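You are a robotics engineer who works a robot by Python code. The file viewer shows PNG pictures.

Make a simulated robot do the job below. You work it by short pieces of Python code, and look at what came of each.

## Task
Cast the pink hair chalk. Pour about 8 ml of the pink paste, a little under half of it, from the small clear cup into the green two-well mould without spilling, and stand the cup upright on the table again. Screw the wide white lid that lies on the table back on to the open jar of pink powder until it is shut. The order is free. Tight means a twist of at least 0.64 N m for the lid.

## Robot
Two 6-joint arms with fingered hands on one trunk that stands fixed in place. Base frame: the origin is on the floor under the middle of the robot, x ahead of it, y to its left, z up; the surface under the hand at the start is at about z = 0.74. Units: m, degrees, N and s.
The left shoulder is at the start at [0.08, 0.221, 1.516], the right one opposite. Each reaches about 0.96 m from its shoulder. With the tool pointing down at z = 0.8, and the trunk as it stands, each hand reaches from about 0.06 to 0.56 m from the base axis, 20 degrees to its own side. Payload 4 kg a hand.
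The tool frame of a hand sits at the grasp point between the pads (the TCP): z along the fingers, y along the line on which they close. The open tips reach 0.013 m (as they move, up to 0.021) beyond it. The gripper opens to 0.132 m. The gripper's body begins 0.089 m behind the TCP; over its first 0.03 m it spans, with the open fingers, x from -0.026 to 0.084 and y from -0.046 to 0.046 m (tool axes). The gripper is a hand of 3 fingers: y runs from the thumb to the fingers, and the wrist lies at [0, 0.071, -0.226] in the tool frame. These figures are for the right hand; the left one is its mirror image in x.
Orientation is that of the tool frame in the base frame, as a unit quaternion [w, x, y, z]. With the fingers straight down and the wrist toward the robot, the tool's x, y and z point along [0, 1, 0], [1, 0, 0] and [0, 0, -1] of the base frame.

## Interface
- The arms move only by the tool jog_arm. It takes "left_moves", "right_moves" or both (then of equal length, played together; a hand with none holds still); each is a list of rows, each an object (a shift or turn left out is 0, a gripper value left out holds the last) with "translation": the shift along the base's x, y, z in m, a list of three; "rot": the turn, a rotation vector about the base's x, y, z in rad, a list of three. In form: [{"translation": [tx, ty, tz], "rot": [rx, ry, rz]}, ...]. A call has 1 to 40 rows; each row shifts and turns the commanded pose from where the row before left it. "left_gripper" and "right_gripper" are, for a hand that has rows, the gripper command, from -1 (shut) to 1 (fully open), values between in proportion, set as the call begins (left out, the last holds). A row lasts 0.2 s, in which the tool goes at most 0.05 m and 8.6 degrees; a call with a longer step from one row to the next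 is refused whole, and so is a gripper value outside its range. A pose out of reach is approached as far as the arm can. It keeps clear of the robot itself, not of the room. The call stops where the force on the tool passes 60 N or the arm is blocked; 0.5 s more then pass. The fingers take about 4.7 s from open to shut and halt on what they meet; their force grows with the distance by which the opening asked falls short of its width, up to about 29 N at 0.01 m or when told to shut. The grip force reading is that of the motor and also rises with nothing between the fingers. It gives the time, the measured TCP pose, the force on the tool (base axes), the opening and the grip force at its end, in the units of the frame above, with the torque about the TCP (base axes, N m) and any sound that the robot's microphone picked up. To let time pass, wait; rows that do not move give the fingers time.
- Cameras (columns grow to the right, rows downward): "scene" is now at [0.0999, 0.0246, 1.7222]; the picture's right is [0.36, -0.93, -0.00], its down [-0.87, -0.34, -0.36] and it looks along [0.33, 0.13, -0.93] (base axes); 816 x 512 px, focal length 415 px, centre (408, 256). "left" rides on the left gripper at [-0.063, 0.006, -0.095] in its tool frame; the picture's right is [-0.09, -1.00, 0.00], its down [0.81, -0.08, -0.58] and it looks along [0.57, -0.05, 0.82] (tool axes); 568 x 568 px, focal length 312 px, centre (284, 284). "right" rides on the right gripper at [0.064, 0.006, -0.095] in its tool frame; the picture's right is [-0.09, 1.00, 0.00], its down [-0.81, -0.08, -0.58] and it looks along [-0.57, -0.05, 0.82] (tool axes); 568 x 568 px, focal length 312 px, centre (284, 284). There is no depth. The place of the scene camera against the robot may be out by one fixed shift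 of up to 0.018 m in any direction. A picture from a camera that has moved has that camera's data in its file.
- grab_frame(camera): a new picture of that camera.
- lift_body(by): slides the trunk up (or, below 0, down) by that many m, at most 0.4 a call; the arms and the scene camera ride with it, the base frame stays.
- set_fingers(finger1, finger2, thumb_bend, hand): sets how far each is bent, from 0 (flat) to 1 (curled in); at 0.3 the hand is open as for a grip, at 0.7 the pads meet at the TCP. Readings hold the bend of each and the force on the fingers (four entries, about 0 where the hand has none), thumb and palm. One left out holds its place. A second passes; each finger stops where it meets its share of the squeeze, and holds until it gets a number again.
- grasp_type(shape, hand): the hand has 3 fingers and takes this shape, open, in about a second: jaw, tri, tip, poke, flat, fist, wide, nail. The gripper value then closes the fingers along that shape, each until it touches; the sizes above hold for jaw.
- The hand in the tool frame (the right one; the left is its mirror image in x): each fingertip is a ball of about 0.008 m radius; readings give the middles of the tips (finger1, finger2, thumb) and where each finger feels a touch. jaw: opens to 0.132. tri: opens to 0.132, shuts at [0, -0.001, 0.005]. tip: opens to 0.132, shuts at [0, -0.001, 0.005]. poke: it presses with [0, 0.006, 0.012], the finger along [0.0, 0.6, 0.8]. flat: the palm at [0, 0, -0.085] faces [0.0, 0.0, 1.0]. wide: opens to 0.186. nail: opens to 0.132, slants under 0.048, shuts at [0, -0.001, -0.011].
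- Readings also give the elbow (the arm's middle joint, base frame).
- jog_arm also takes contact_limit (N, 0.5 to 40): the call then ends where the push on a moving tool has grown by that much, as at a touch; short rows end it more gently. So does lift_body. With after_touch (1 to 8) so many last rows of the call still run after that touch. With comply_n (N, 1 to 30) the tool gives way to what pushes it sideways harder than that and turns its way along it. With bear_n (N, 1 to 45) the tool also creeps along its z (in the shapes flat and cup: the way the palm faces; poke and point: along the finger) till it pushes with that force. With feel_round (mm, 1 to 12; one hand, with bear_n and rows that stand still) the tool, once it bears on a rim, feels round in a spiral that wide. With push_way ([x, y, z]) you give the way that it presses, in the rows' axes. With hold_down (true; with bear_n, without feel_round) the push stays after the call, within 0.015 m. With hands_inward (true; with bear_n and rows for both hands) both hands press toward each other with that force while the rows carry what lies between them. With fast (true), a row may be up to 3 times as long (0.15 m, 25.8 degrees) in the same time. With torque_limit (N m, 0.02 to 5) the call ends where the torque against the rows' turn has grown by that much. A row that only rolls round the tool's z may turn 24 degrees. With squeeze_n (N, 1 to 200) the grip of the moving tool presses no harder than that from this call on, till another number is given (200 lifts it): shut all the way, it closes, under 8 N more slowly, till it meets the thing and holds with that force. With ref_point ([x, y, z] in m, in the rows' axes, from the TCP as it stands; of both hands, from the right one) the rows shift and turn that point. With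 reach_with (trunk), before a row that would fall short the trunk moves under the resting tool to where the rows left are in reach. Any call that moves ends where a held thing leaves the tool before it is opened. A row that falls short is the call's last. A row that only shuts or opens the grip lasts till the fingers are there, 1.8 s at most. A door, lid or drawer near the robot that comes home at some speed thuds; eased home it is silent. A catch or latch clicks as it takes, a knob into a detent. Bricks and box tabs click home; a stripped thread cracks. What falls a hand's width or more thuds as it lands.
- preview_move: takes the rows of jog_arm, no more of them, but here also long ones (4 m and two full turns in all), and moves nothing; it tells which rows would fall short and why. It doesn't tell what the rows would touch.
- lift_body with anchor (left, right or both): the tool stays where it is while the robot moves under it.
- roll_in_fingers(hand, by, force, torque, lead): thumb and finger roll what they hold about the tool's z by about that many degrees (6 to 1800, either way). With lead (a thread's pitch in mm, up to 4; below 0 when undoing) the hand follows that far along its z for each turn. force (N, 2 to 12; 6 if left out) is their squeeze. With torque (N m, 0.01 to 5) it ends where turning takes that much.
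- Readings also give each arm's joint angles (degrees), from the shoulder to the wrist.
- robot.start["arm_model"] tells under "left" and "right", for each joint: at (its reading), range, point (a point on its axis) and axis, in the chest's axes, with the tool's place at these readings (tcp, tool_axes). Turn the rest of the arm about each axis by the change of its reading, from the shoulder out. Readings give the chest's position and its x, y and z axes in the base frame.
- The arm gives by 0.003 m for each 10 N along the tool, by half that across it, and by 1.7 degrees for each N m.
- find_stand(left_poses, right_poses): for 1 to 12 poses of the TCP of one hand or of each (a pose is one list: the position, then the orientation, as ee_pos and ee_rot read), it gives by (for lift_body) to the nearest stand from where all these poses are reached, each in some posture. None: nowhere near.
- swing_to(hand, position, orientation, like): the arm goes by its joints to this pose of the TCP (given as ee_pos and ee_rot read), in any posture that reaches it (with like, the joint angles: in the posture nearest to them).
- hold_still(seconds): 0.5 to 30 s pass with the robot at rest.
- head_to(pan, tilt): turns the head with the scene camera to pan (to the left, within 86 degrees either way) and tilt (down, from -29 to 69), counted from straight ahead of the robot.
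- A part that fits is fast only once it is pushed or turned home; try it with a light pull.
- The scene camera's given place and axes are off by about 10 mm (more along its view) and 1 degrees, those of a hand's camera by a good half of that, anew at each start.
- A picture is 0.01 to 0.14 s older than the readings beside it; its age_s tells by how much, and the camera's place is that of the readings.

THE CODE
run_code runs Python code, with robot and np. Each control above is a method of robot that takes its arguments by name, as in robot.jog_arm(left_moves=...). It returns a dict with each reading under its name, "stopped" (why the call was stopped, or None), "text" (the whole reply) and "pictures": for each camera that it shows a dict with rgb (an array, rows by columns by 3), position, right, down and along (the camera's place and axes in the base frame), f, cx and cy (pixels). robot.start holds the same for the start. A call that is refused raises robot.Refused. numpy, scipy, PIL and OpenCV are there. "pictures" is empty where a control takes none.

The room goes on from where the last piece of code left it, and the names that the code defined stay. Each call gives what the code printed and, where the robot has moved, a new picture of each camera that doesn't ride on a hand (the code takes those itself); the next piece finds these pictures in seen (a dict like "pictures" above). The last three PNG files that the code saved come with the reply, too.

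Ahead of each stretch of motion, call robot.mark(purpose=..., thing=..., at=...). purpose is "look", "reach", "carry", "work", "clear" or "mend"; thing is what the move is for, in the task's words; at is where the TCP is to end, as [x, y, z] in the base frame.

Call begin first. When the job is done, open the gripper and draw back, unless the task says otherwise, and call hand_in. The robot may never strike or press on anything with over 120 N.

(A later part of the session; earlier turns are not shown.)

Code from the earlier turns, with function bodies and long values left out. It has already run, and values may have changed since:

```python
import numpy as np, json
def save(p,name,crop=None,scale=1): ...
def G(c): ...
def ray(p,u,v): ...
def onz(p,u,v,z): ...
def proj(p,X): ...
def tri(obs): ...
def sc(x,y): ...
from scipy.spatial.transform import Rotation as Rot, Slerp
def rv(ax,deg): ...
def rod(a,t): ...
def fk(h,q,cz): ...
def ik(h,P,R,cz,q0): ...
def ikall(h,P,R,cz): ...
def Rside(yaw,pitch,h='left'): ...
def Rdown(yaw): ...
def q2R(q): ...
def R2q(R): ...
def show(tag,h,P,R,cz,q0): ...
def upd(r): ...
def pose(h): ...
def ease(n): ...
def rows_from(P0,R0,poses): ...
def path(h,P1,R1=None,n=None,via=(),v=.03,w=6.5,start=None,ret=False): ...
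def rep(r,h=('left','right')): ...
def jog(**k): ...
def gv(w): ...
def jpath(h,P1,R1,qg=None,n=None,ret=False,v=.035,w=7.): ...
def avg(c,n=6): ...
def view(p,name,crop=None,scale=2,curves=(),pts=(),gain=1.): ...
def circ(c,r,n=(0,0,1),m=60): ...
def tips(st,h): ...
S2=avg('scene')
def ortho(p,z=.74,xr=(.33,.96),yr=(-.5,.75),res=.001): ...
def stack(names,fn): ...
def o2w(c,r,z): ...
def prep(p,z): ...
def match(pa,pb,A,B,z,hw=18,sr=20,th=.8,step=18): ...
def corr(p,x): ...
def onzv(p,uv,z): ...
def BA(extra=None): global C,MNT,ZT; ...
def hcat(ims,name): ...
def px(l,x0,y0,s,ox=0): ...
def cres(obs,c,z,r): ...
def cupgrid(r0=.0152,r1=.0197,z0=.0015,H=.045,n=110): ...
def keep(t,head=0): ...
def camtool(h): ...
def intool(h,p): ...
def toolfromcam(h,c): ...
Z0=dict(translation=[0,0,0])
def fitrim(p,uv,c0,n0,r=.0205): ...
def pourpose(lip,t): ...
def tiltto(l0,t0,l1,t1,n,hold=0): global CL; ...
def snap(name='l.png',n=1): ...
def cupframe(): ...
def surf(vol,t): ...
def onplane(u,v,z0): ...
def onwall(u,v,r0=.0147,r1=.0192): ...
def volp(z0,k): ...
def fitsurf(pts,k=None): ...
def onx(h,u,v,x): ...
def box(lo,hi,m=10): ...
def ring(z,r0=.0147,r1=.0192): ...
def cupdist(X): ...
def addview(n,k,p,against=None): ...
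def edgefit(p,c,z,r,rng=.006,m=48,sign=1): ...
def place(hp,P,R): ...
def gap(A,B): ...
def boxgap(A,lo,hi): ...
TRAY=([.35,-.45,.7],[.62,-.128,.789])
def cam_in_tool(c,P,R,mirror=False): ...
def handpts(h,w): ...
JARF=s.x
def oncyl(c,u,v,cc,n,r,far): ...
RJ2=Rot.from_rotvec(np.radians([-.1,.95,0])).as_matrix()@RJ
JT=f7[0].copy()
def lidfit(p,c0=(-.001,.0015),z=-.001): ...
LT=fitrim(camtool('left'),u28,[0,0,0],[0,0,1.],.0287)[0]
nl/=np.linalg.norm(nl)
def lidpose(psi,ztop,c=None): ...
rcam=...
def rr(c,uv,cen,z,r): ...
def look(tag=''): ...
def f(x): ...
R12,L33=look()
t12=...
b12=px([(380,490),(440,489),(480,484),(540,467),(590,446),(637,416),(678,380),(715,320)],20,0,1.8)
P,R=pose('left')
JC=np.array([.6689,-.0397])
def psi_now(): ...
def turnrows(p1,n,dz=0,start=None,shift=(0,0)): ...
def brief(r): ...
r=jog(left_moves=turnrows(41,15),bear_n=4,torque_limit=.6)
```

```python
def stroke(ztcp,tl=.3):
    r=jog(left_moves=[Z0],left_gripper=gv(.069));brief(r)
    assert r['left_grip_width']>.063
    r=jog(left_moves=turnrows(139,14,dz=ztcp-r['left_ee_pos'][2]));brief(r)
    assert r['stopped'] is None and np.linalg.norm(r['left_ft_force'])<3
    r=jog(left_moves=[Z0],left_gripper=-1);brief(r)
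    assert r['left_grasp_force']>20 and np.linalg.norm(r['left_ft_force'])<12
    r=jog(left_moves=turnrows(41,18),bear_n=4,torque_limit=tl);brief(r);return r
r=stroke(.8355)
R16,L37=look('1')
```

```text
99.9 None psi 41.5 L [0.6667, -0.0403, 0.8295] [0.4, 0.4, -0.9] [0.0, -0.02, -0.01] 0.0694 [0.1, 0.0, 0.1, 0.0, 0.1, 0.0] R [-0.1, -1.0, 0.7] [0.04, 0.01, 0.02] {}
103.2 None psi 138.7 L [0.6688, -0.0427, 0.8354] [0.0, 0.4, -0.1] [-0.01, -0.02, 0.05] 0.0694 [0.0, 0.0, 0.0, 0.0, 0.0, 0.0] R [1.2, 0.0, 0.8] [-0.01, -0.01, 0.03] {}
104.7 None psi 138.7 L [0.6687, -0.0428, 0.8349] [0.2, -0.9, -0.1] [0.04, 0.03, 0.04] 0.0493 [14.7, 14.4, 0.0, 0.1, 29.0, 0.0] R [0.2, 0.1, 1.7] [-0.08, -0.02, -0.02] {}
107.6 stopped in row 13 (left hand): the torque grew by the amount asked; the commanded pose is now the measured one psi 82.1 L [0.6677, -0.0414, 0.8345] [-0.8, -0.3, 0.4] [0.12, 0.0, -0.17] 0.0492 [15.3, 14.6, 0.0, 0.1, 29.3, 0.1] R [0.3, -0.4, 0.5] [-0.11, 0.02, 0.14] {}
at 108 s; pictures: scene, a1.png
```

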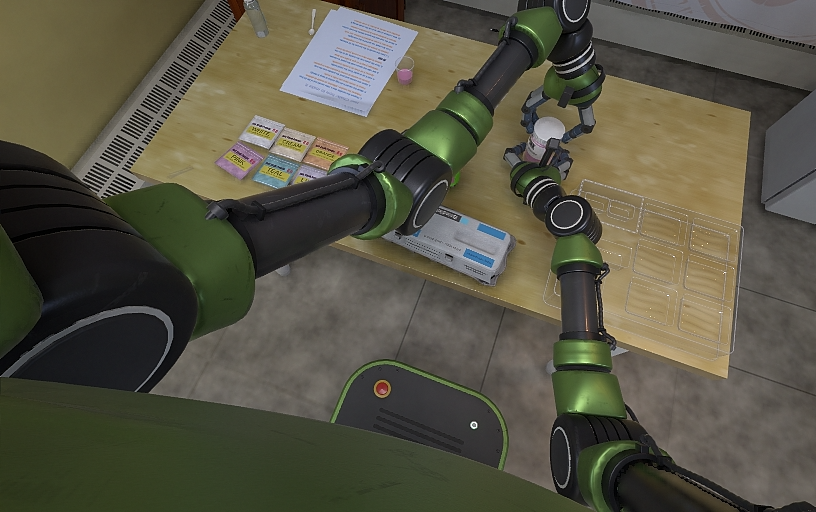

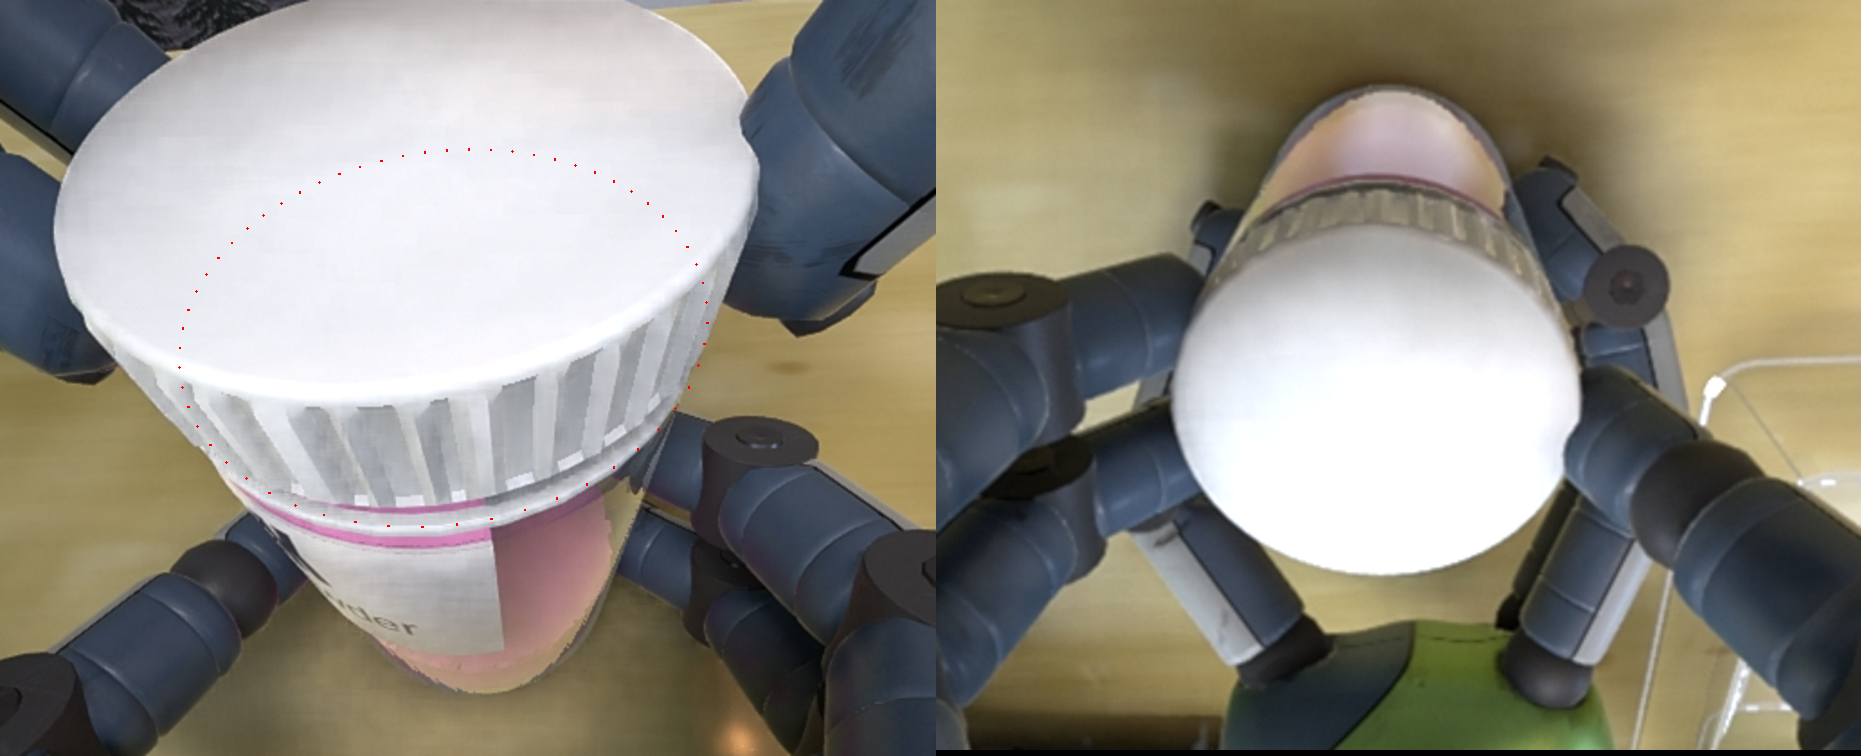

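```python
def tight(deg,n,tl):
    R=pose('left')[1];P=-R@LT;ps=[]
    for i in range(1,n+1):
        Rn=rv([0,0,1],-deg*i/n)@R;ps.append((-Rn@LT,Rn))
    r=jog(left_moves=rows_from(P,R,ps),bear_n=4,torque_limit=tl);brief(r);return r
r=tight(9,6,1.05)
R17,L38=look('1');print(r['right_finger forces'],r['right_fingertips'])
```

```text
109.3 None psi 74.4 L [0.6676, -0.0428, 0.8332] [-0.5, -1.0, 3.8] [0.13, 0.03, 0.69] 0.0494 [13.6, 18.6, 0.0, 0.0, 31.6, 0.0] R [0.5, 0.3, -0.2] [-0.03, 0.06, -0.64] {}
[13.1, 17.3, 0.0, 0.0, 32.8, 0.0] [[0.0121, 0.0315, 0.005], [-0.0118, 0.034, 0.0054], [0.0, -0.0327, 0.0026]]
at 109 s; pictures: scene, a1.png
```

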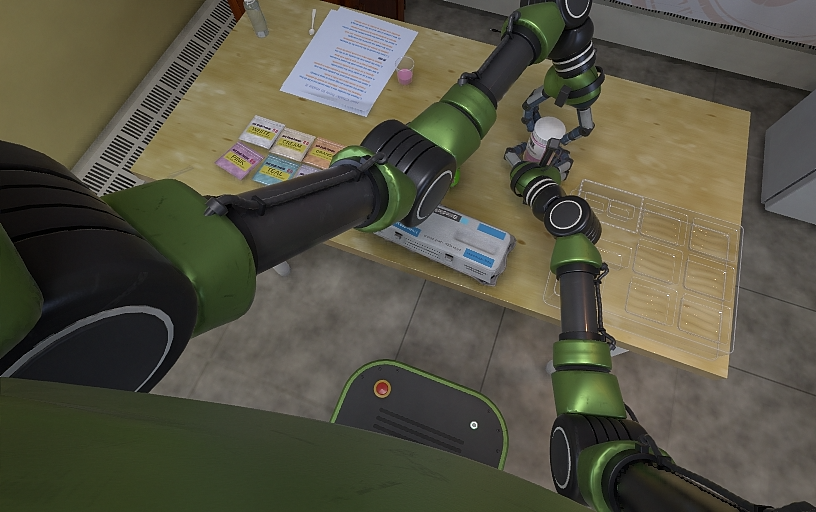

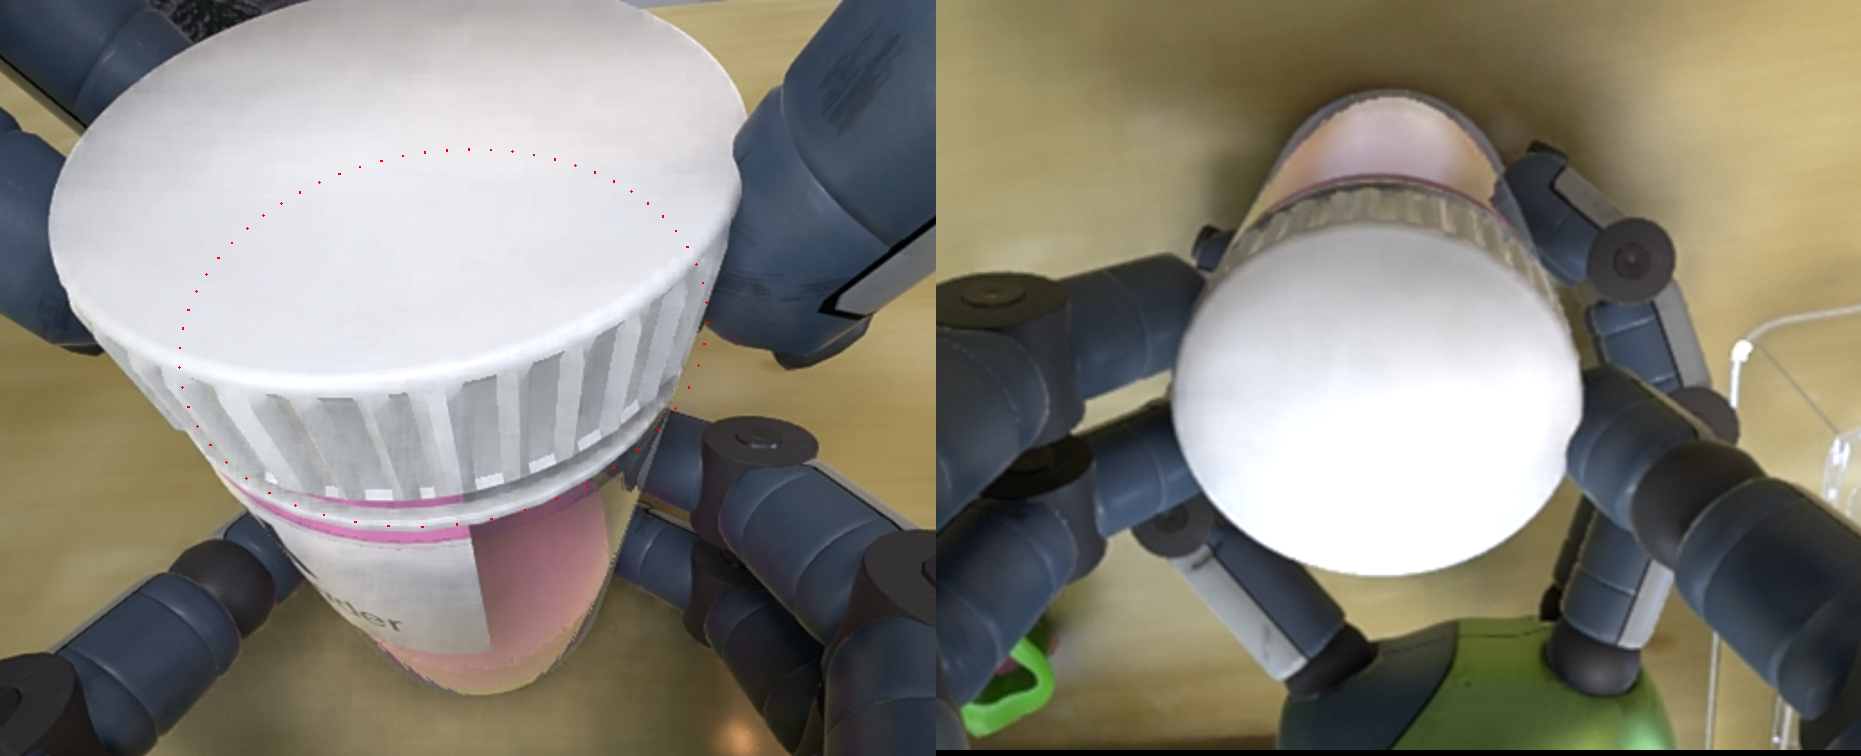

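```python
r=tight(4,4,.36)
R18,L39=look('1');print(r['right_finger forces'],r['right_fingertips']);print(r['text'][-400:])
```

```text
110.7 None psi 70.8 L [0.6672, -0.0426, 0.8331] [0.6, -1.1, 4.8] [0.06, -0.03, 0.79] 0.0494 [13.6, 19.0, 0.0, 0.0, 32.1, 0.0] R [-0.3, 1.0, -0.1] [-0.07, 0.07, -0.76] {}
[12.8, 17.6, 0.0, 0.1, 32.8, 0.0] [[0.0121, 0.0315, 0.005], [-0.0121, 0.034, 0.005], [0.0, -0.0327, 0.0026]]
 0.0289, 0.0051], [-0.0014, -0.0285, 0.002]]
right_joint angles: [-15.4, 3.1, 0.0, 86.6, 53.5, -34.3, 48.5]
right_elbow: [0.1363, -0.2056, 0.9103]
left joints allow a turn about the tool's z of: [40.0, -80.0]
trunk travel left (down, up): [-0.533, 0.307]
chest position: [0.0039, -0.0, 1.2805]
chest axes: [[1.0, 0.0, -0.0024], [0.0, 1.0, 0.0003], [0.0024, -0.0003, 1.0]]
head pan, tilt: [21.2, 68.8]
at 111 s; pictures: scene, a1.png
```

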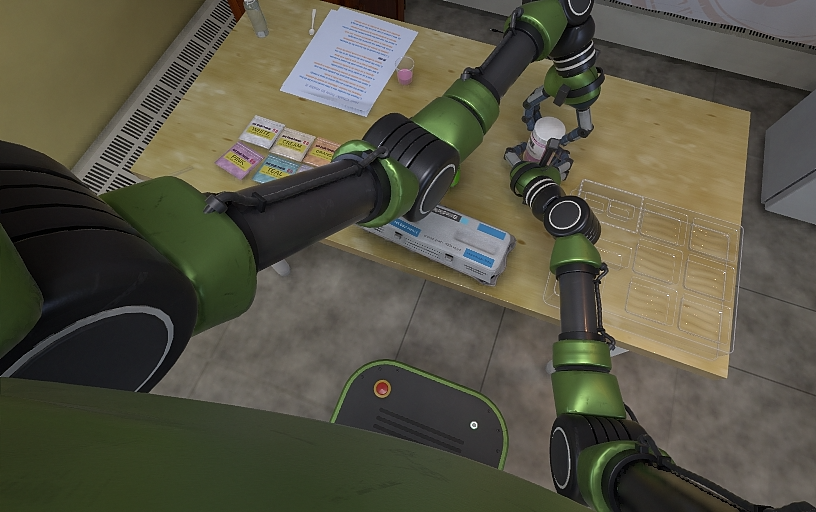

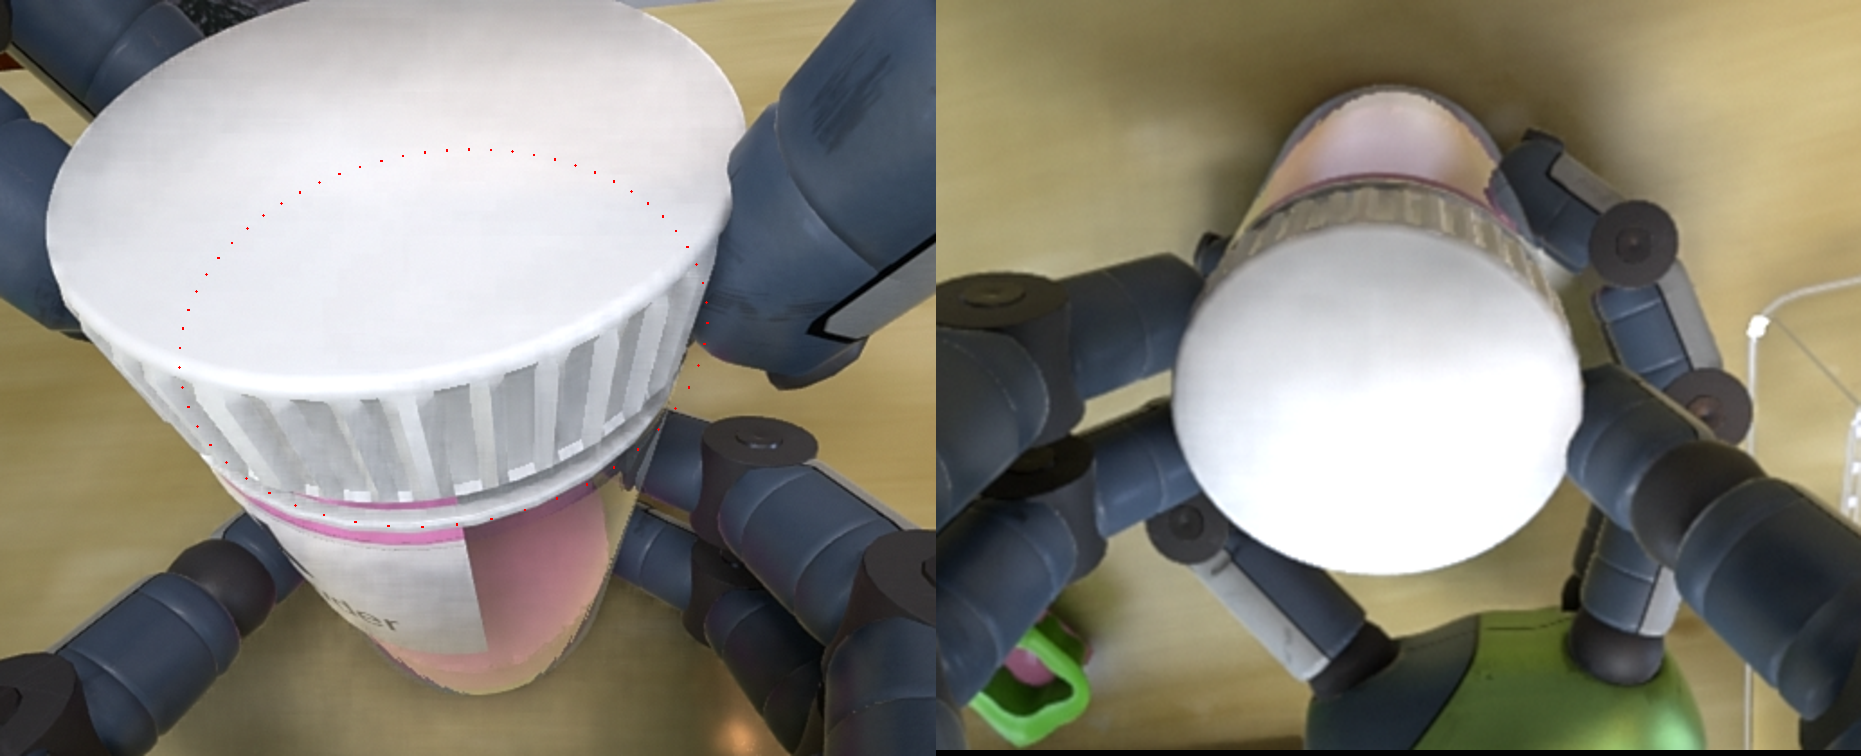

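```python
r=tight(3,3,.25)
R19,L40=look('1');print(r['right_finger forces'],r['right_ee_pos'],r['right_ee_rot']);print([l for l in r['text'].split('\n') if not l.startswith(('left_','right_'))])
```

```text
111.7 None psi 67.6 L [0.6675, -0.0413, 0.8333] [0.2, 0.1, 2.3] [0.05, -0.06, 0.91] 0.0496 [14.0, 19.2, 0.1, 0.0, 31.7, 0.0] R [-1.1, -0.7, 0.1] [-0.04, 0.04, -0.9] {}
[12.6, 18.3, 0.1, 0.1, 32.5, 0.1] [0.6687, -0.0405, 0.767] [-0.003, 0.848, 0.01, 0.529]
['t: 111.7', "left joints allow a turn about the tool's z of: [30.0, -80.0]", 'trunk travel left (down, up): [-0.533, 0.307]', 'chest position: [0.0042, -0.0, 1.2804]', 'chest axes: [[1.0, 0.0, -0.0026], [0.0, 1.0, 0.0003], [0.0026, -0.0003, 1.0]]', 'head pan, tilt: [21.2, 68.8]']
at 112 s; pictures: scene, a1.png
```

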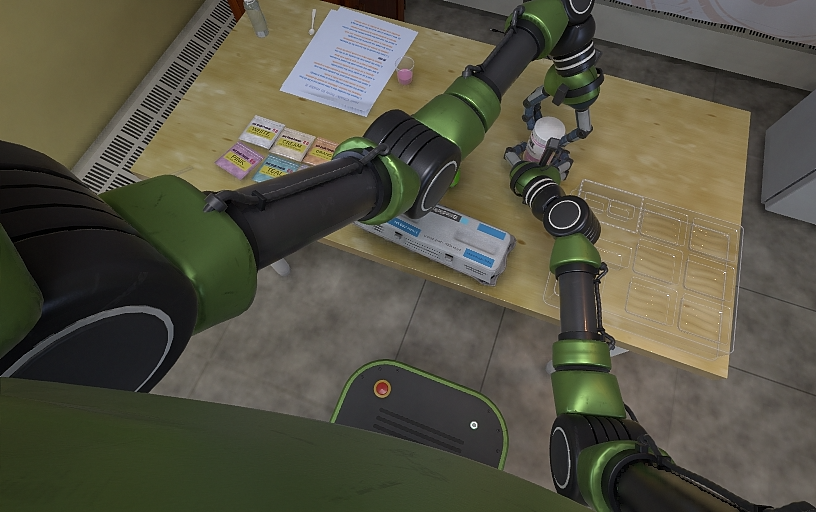

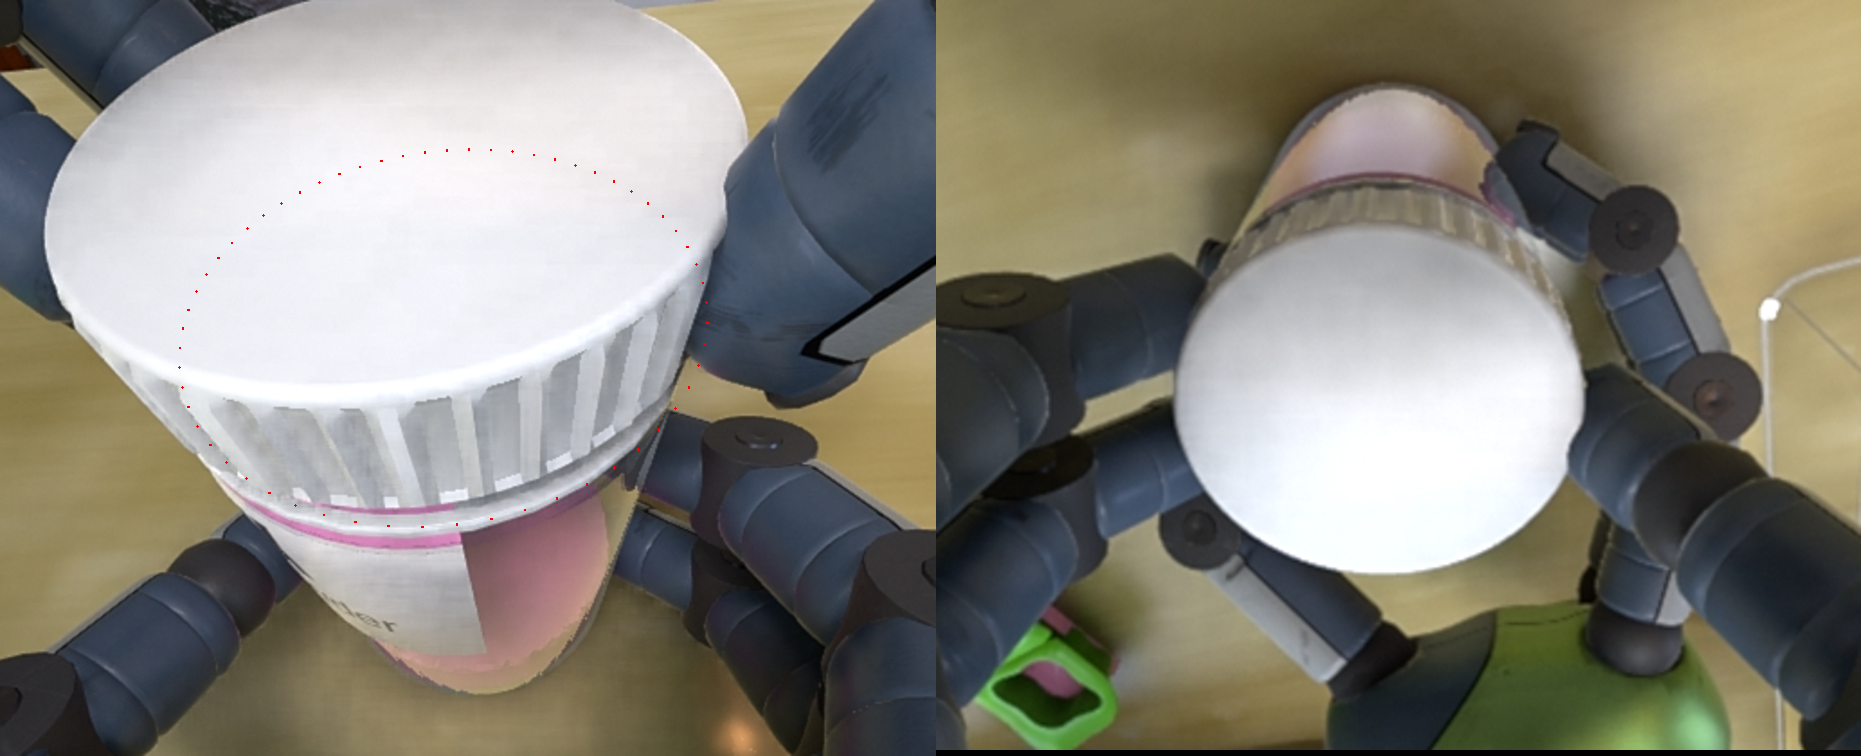

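```python
PE=np.array([.66,.12,.91])
robot.mark(purpose='clear',thing='wide white lid',at=[float(x) for x in PE])
r=jog(left_moves=[Z0],left_gripper=gv(.072));brief(r)
assert r['left_grip_width']>.065
Pl0,Rl0=pose('left');Pr0,Rr0=pose('right')
pl=path('left',PE,Rdown(85),via=[Pl0+[0,0,.06],Pl0+[0,0,.08]],n=11,ret=True)
PB=np.r_[JARF[:2]-(RJ2@JT)[:2],Pr0[2]+.004]
pr=[(Pr0,Rr0)]*6+path('right',PB,RJ2,via=[Pr0+[0,0,.016],PB+[0,0,.012]],v=.02,ret=True)
pl+=[pl[-1]]*(len(pr)-len(pl))
def jargap(A,P): return round(float((np.hypot(np.maximum(np.linalg.norm(A[:,:2]-P[:2],axis=1)-.029,0),np.maximum(A[:,2]-P[2]-.071,0))-A[:,3]).min()),3)
gs=np.array([(gap(place(handpts('left',.072),*a),place(handpts('right',.054),*b))[0],jargap(place(handpts('left',.072),*a),b[0]),boxgap(place(handpts('right',.054),*b),*TRAY)) for a,b in zip(pl,pr)]);print(gs.T)
lm=rows_from(Pl0,Rl0,pl);rm=rows_from(Pr0,Rr0,pr);pv=robot.preview_move(left_moves=lm,right_moves=rm)['text'];print(pv)
if gs[1:].min()>.005 and 'every row' in pv:
    robot.mark(purpose='carry',thing='shut jar of pink powder back to its place',at=[float(x) for x in PB-[0,0,.004]])
    r=jog(left_moves=lm,right_moves=rm);print(r['right_ee_pos'],r['stopped'])
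    assert r['stopped'] is None
    r=jog(right_moves=[dict(translation=[0,0,-.0015])]*7,contact_limit=3);rep(r)
    R20=avg('right',2);L41=avg('left',3);view(R20,'r.png',None,1.8,gain=1.3);view(L41,'l.png',None,2,gain=1.3)
```

```text
112.9 None psi 66.1 L [0.6687, -0.0429, 0.8313] [-0.5, 0.1, 0.5] [0.0, 0.02, 0.01] 0.0703 [0.0, 0.0, 0.0, 0.0, 0.0, 0.0] R [0.0, 1.4, 0.4] [-0.01, 0.03, -0.03] {}
[[0.02  0.032 0.031 0.027 0.028 0.037 0.049 0.066 0.089 0.103 0.111 0.115
  0.122 0.131 0.142 0.154 0.163 0.168]
 [0.004 0.01  0.029 0.043 0.051 0.055 0.056 0.069 0.094 0.117 0.136 0.15
  0.165 0.181 0.198 0.215 0.227 0.232]
 [0.02  0.02  0.02  0.02  0.02  0.02  0.019 0.018 0.021 0.026 0.028 0.032
  0.032 0.032 0.035 0.034 0.033 0.032]]
every row is in reach
left fingertips at the last pose, as now bent (base frame): [[0.675, 0.163, 0.906], [0.651, 0.165, 0.905], [0.655, 0.076, 0.907]]
right fingertips at the last pose, as now bent (base frame): [[0.858, -0.138, 0.78], [0.847, -0.14, 0.758], [0.848, -0.073, 0.77]]
[0.8464, -0.1051, 0.7717] None
t 119.1 stopped stopped in row 5 (right hand): the force on the tool changed by as much as was asked; the commanded pose now lies on the row's line, as far along as the tool got chest [0.0055, -0.001, 1.2798]
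left {'ee_pos': [0.6587, 0.1215, 0.9111], 'ee_rot': [0.003, 0.043, 0.999, -0.001], 'ft_force': [0.3, 0.1, 0.6], 'torque': [-0.02, 0.01, 0.0], 'grip_width': 0.0704, 'grasp_force': 0.1, 'shape': 'jaw', 'bend': [0.48, 0.48, 0.48], 'finger forces': [0.0, 0.0, 0.0, 0.0, 0.0, 0.0], 'fingertips': [[-0.012, 0.0431, 0.0054], [0.0116, 0.0438, 0.005], [-0.0004, -0.0445, 0.0037]], 'joint angles': [-2.9, 38.1, 0.0, 80.4, 44.0, -112.3, 107.6], 'elbow': [0.3418, 0.2117, 1.0077]}
right {'ee_pos': [0.846, -0.1057, 0.7675], 'ee_rot': [-0.012, 0.847, 0.022, 0.531], 'ft_force': [-0.2, 0.5, 1.1], 'torque': [-0.03, 0.01, 0.01], 'grip_width': 0.0505, 'grasp_force': 29.4, 'shape': 'jaw', 'bend': [0.55, 0.54, 0.54], 'finger forces': [13.8, 15.1, 0.0, 0.1, 28.4, 0.0], 'fingertips': [[0.0111, 0.0329, 0.0047], [-0.0114, 0.0337, 0.0056], [-0.0005, -0.0317, 0.0031]], 'touch': [[0.0111, 0.0281, 0.0036], [-0.0109, 0.0295, 0.0058], [-0.0008, -0.0273, 0.0028]], 'joint angles': [-3.6, 34.7, 0.0, 40.3, 77.5, -40.4, 16.5], 'elbow': [0.3248, -0.203, 0.9941]}
{"right joints allow a turn about the tool's z of": [60.0, -200.0], 'stopped in row 5 (right hand)': "the force on the tool changed by as much as was asked; the commanded pose now lies on the row's line, as far along as the tool got"}
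at 119 s; pictures: scene, r.png, l.png
```

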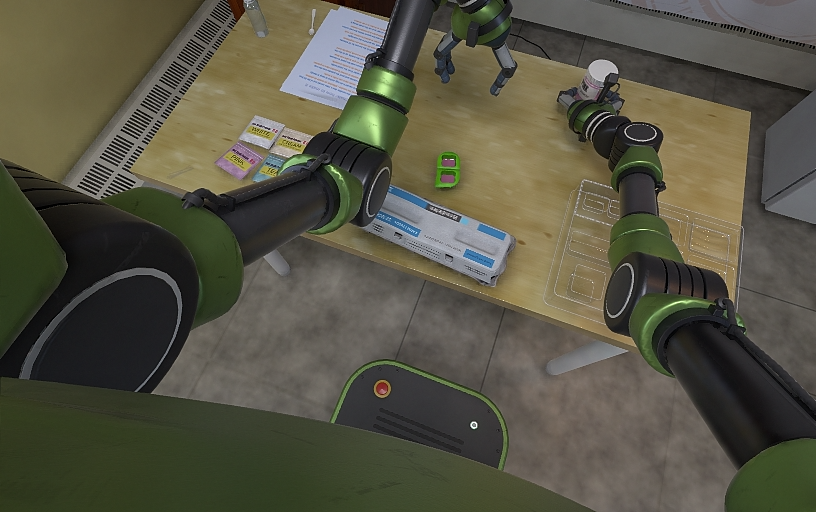

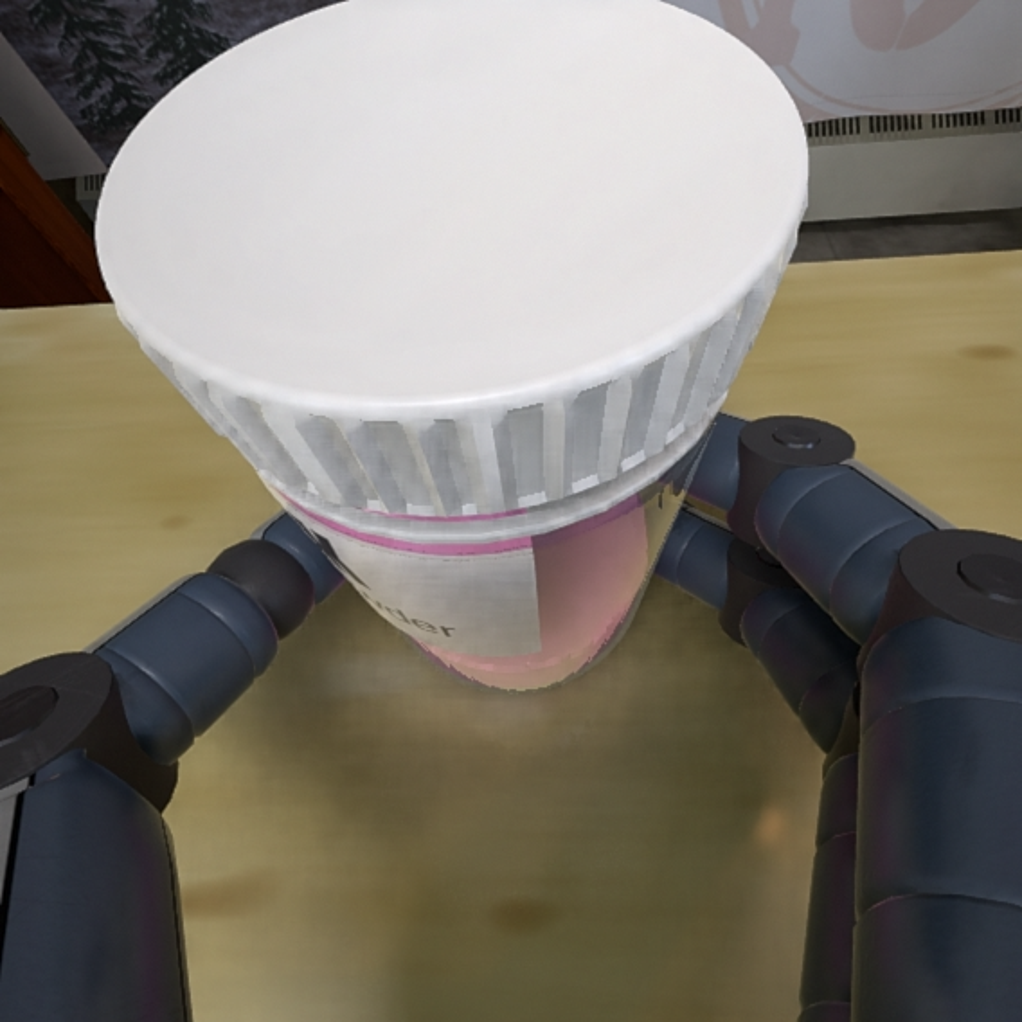

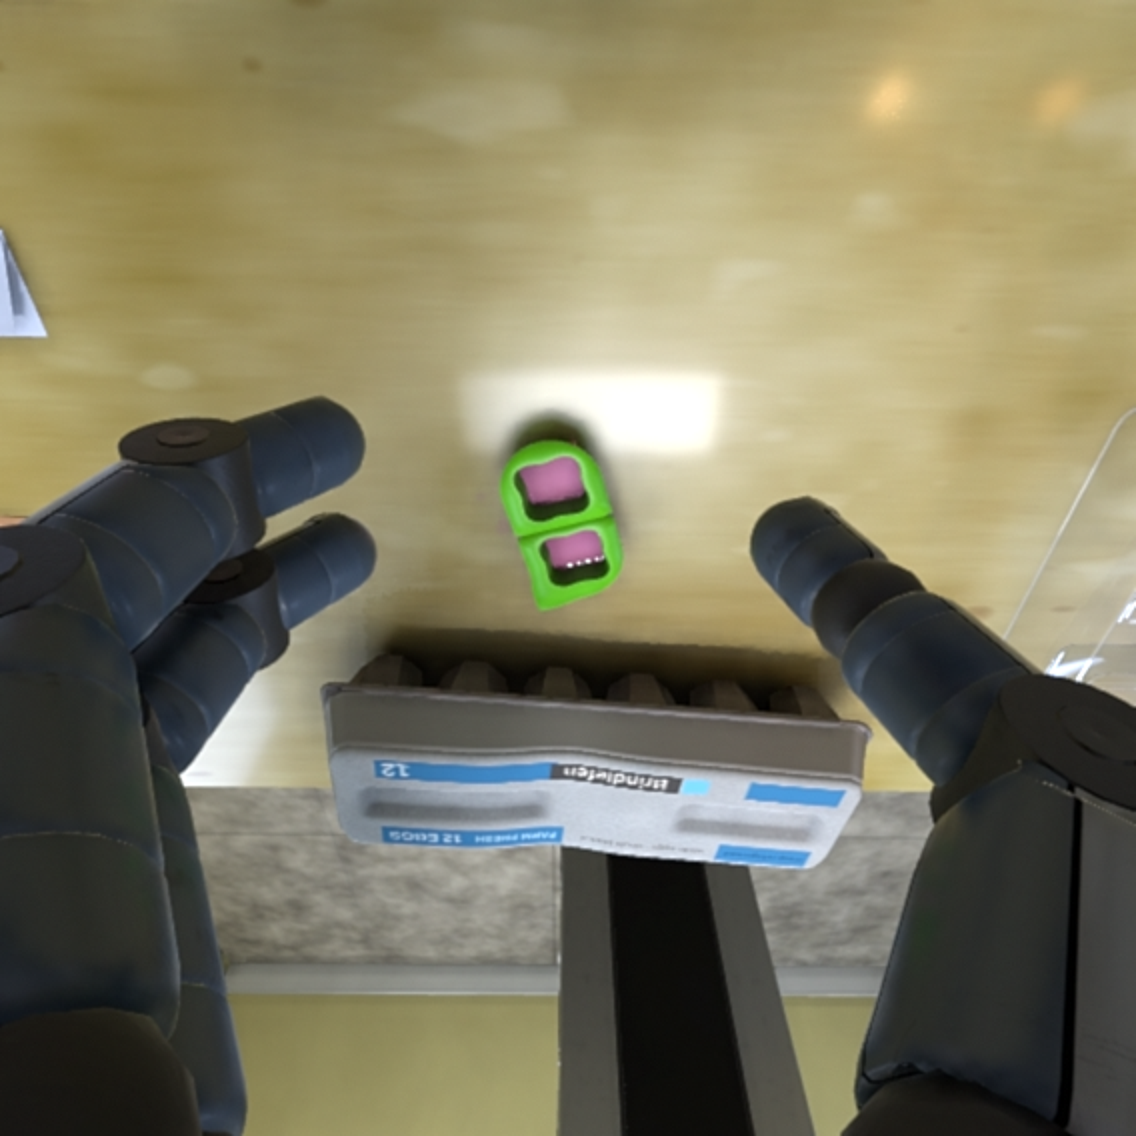

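```python
Pr0,Rr0=pose('right');PF=np.array([.71,-.135,.875])
robot.mark(purpose='clear',thing='jar of pink powder',at=[float(x) for x in PF])
r=jog(right_moves=[Z0],right_gripper=gv(.085));print(r['right_grip_width'],r['stopped'])
assert r['right_grip_width']>.07
r=jog(right_moves=path('right',PF,Rr0,via=[Pr0-Rr0[:,2]*.085+[0,0,.01]],v=.025));rep(r,'right')
R21=avg('right',3);S9=avg('scene',3)
view(R21,'r.png',None,1.8,gain=1.3)
hcat([view(S2,None,(330,40,760,380),2.2),view(S9,None,(330,40,760,380),2.2)],'a.png')
```

```text
0.0847 None
t 123.8 stopped None chest [0.0041, -0.0004, 1.2801]
right {'ee_pos': [0.7105, -0.1329, 0.8745], 'ee_rot': [-0.012, 0.847, 0.022, 0.531], 'ft_force': [-0.6, 0.4, -0.4], 'torque': [-0.01, 0.02, -0.01], 'grip_width': 0.0847, 'grasp_force': 0.1, 'shape': 'jaw', 'bend': [0.44, 0.44, 0.44], 'finger forces': [0.1, 0.0, 0.0, 0.1, 0.0, 0.0], 'fingertips': [[0.0124, 0.0494, 0.0067], [-0.0123, 0.0504, 0.0053], [0.0001, -0.0523, 0.0044]], 'joint angles': [-0.9, 7.9, 0.0, 98.4, 52.6, -56.7, 53.0], 'elbow': [0.1692, -0.2159, 0.9126]}
{"right joints allow a turn about the tool's z of": [60.0, -270.0]}
at 124 s; pictures: scene, r.png, a.png
```

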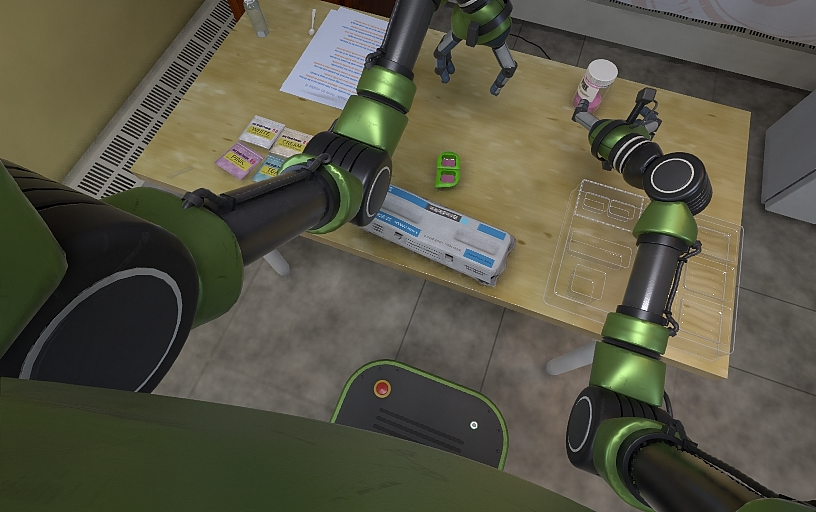

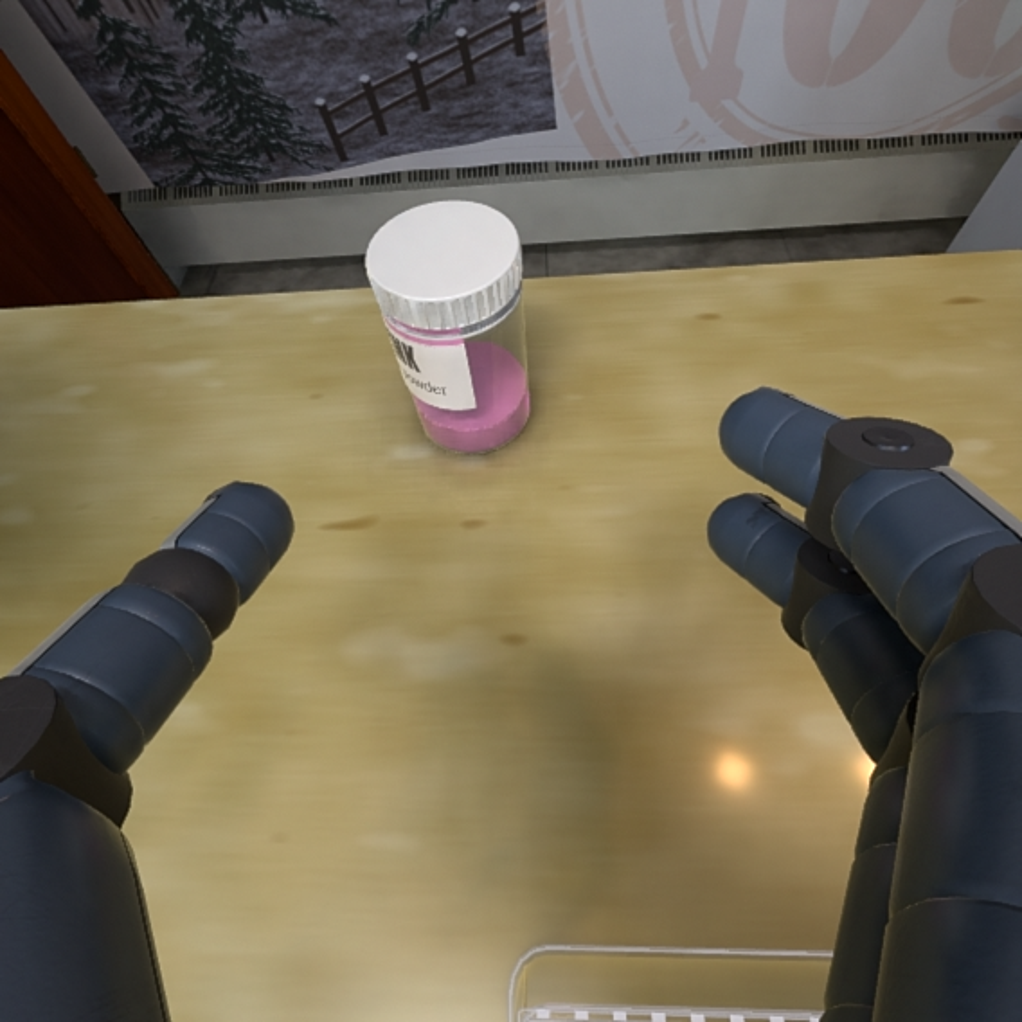

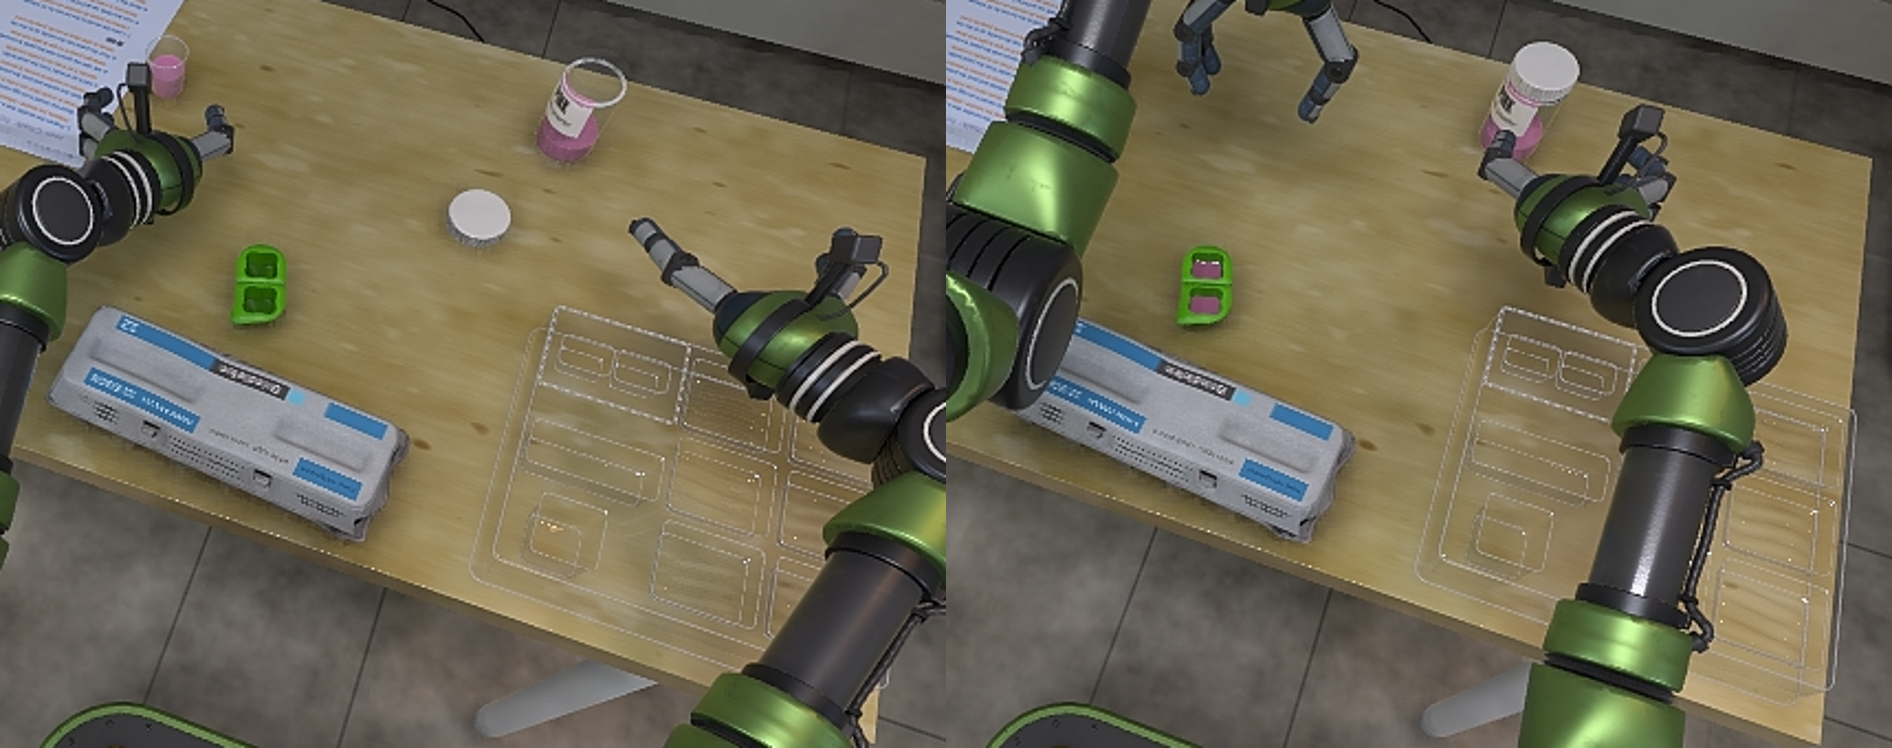

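Request:
hand_in()

```text
Handed in.
```

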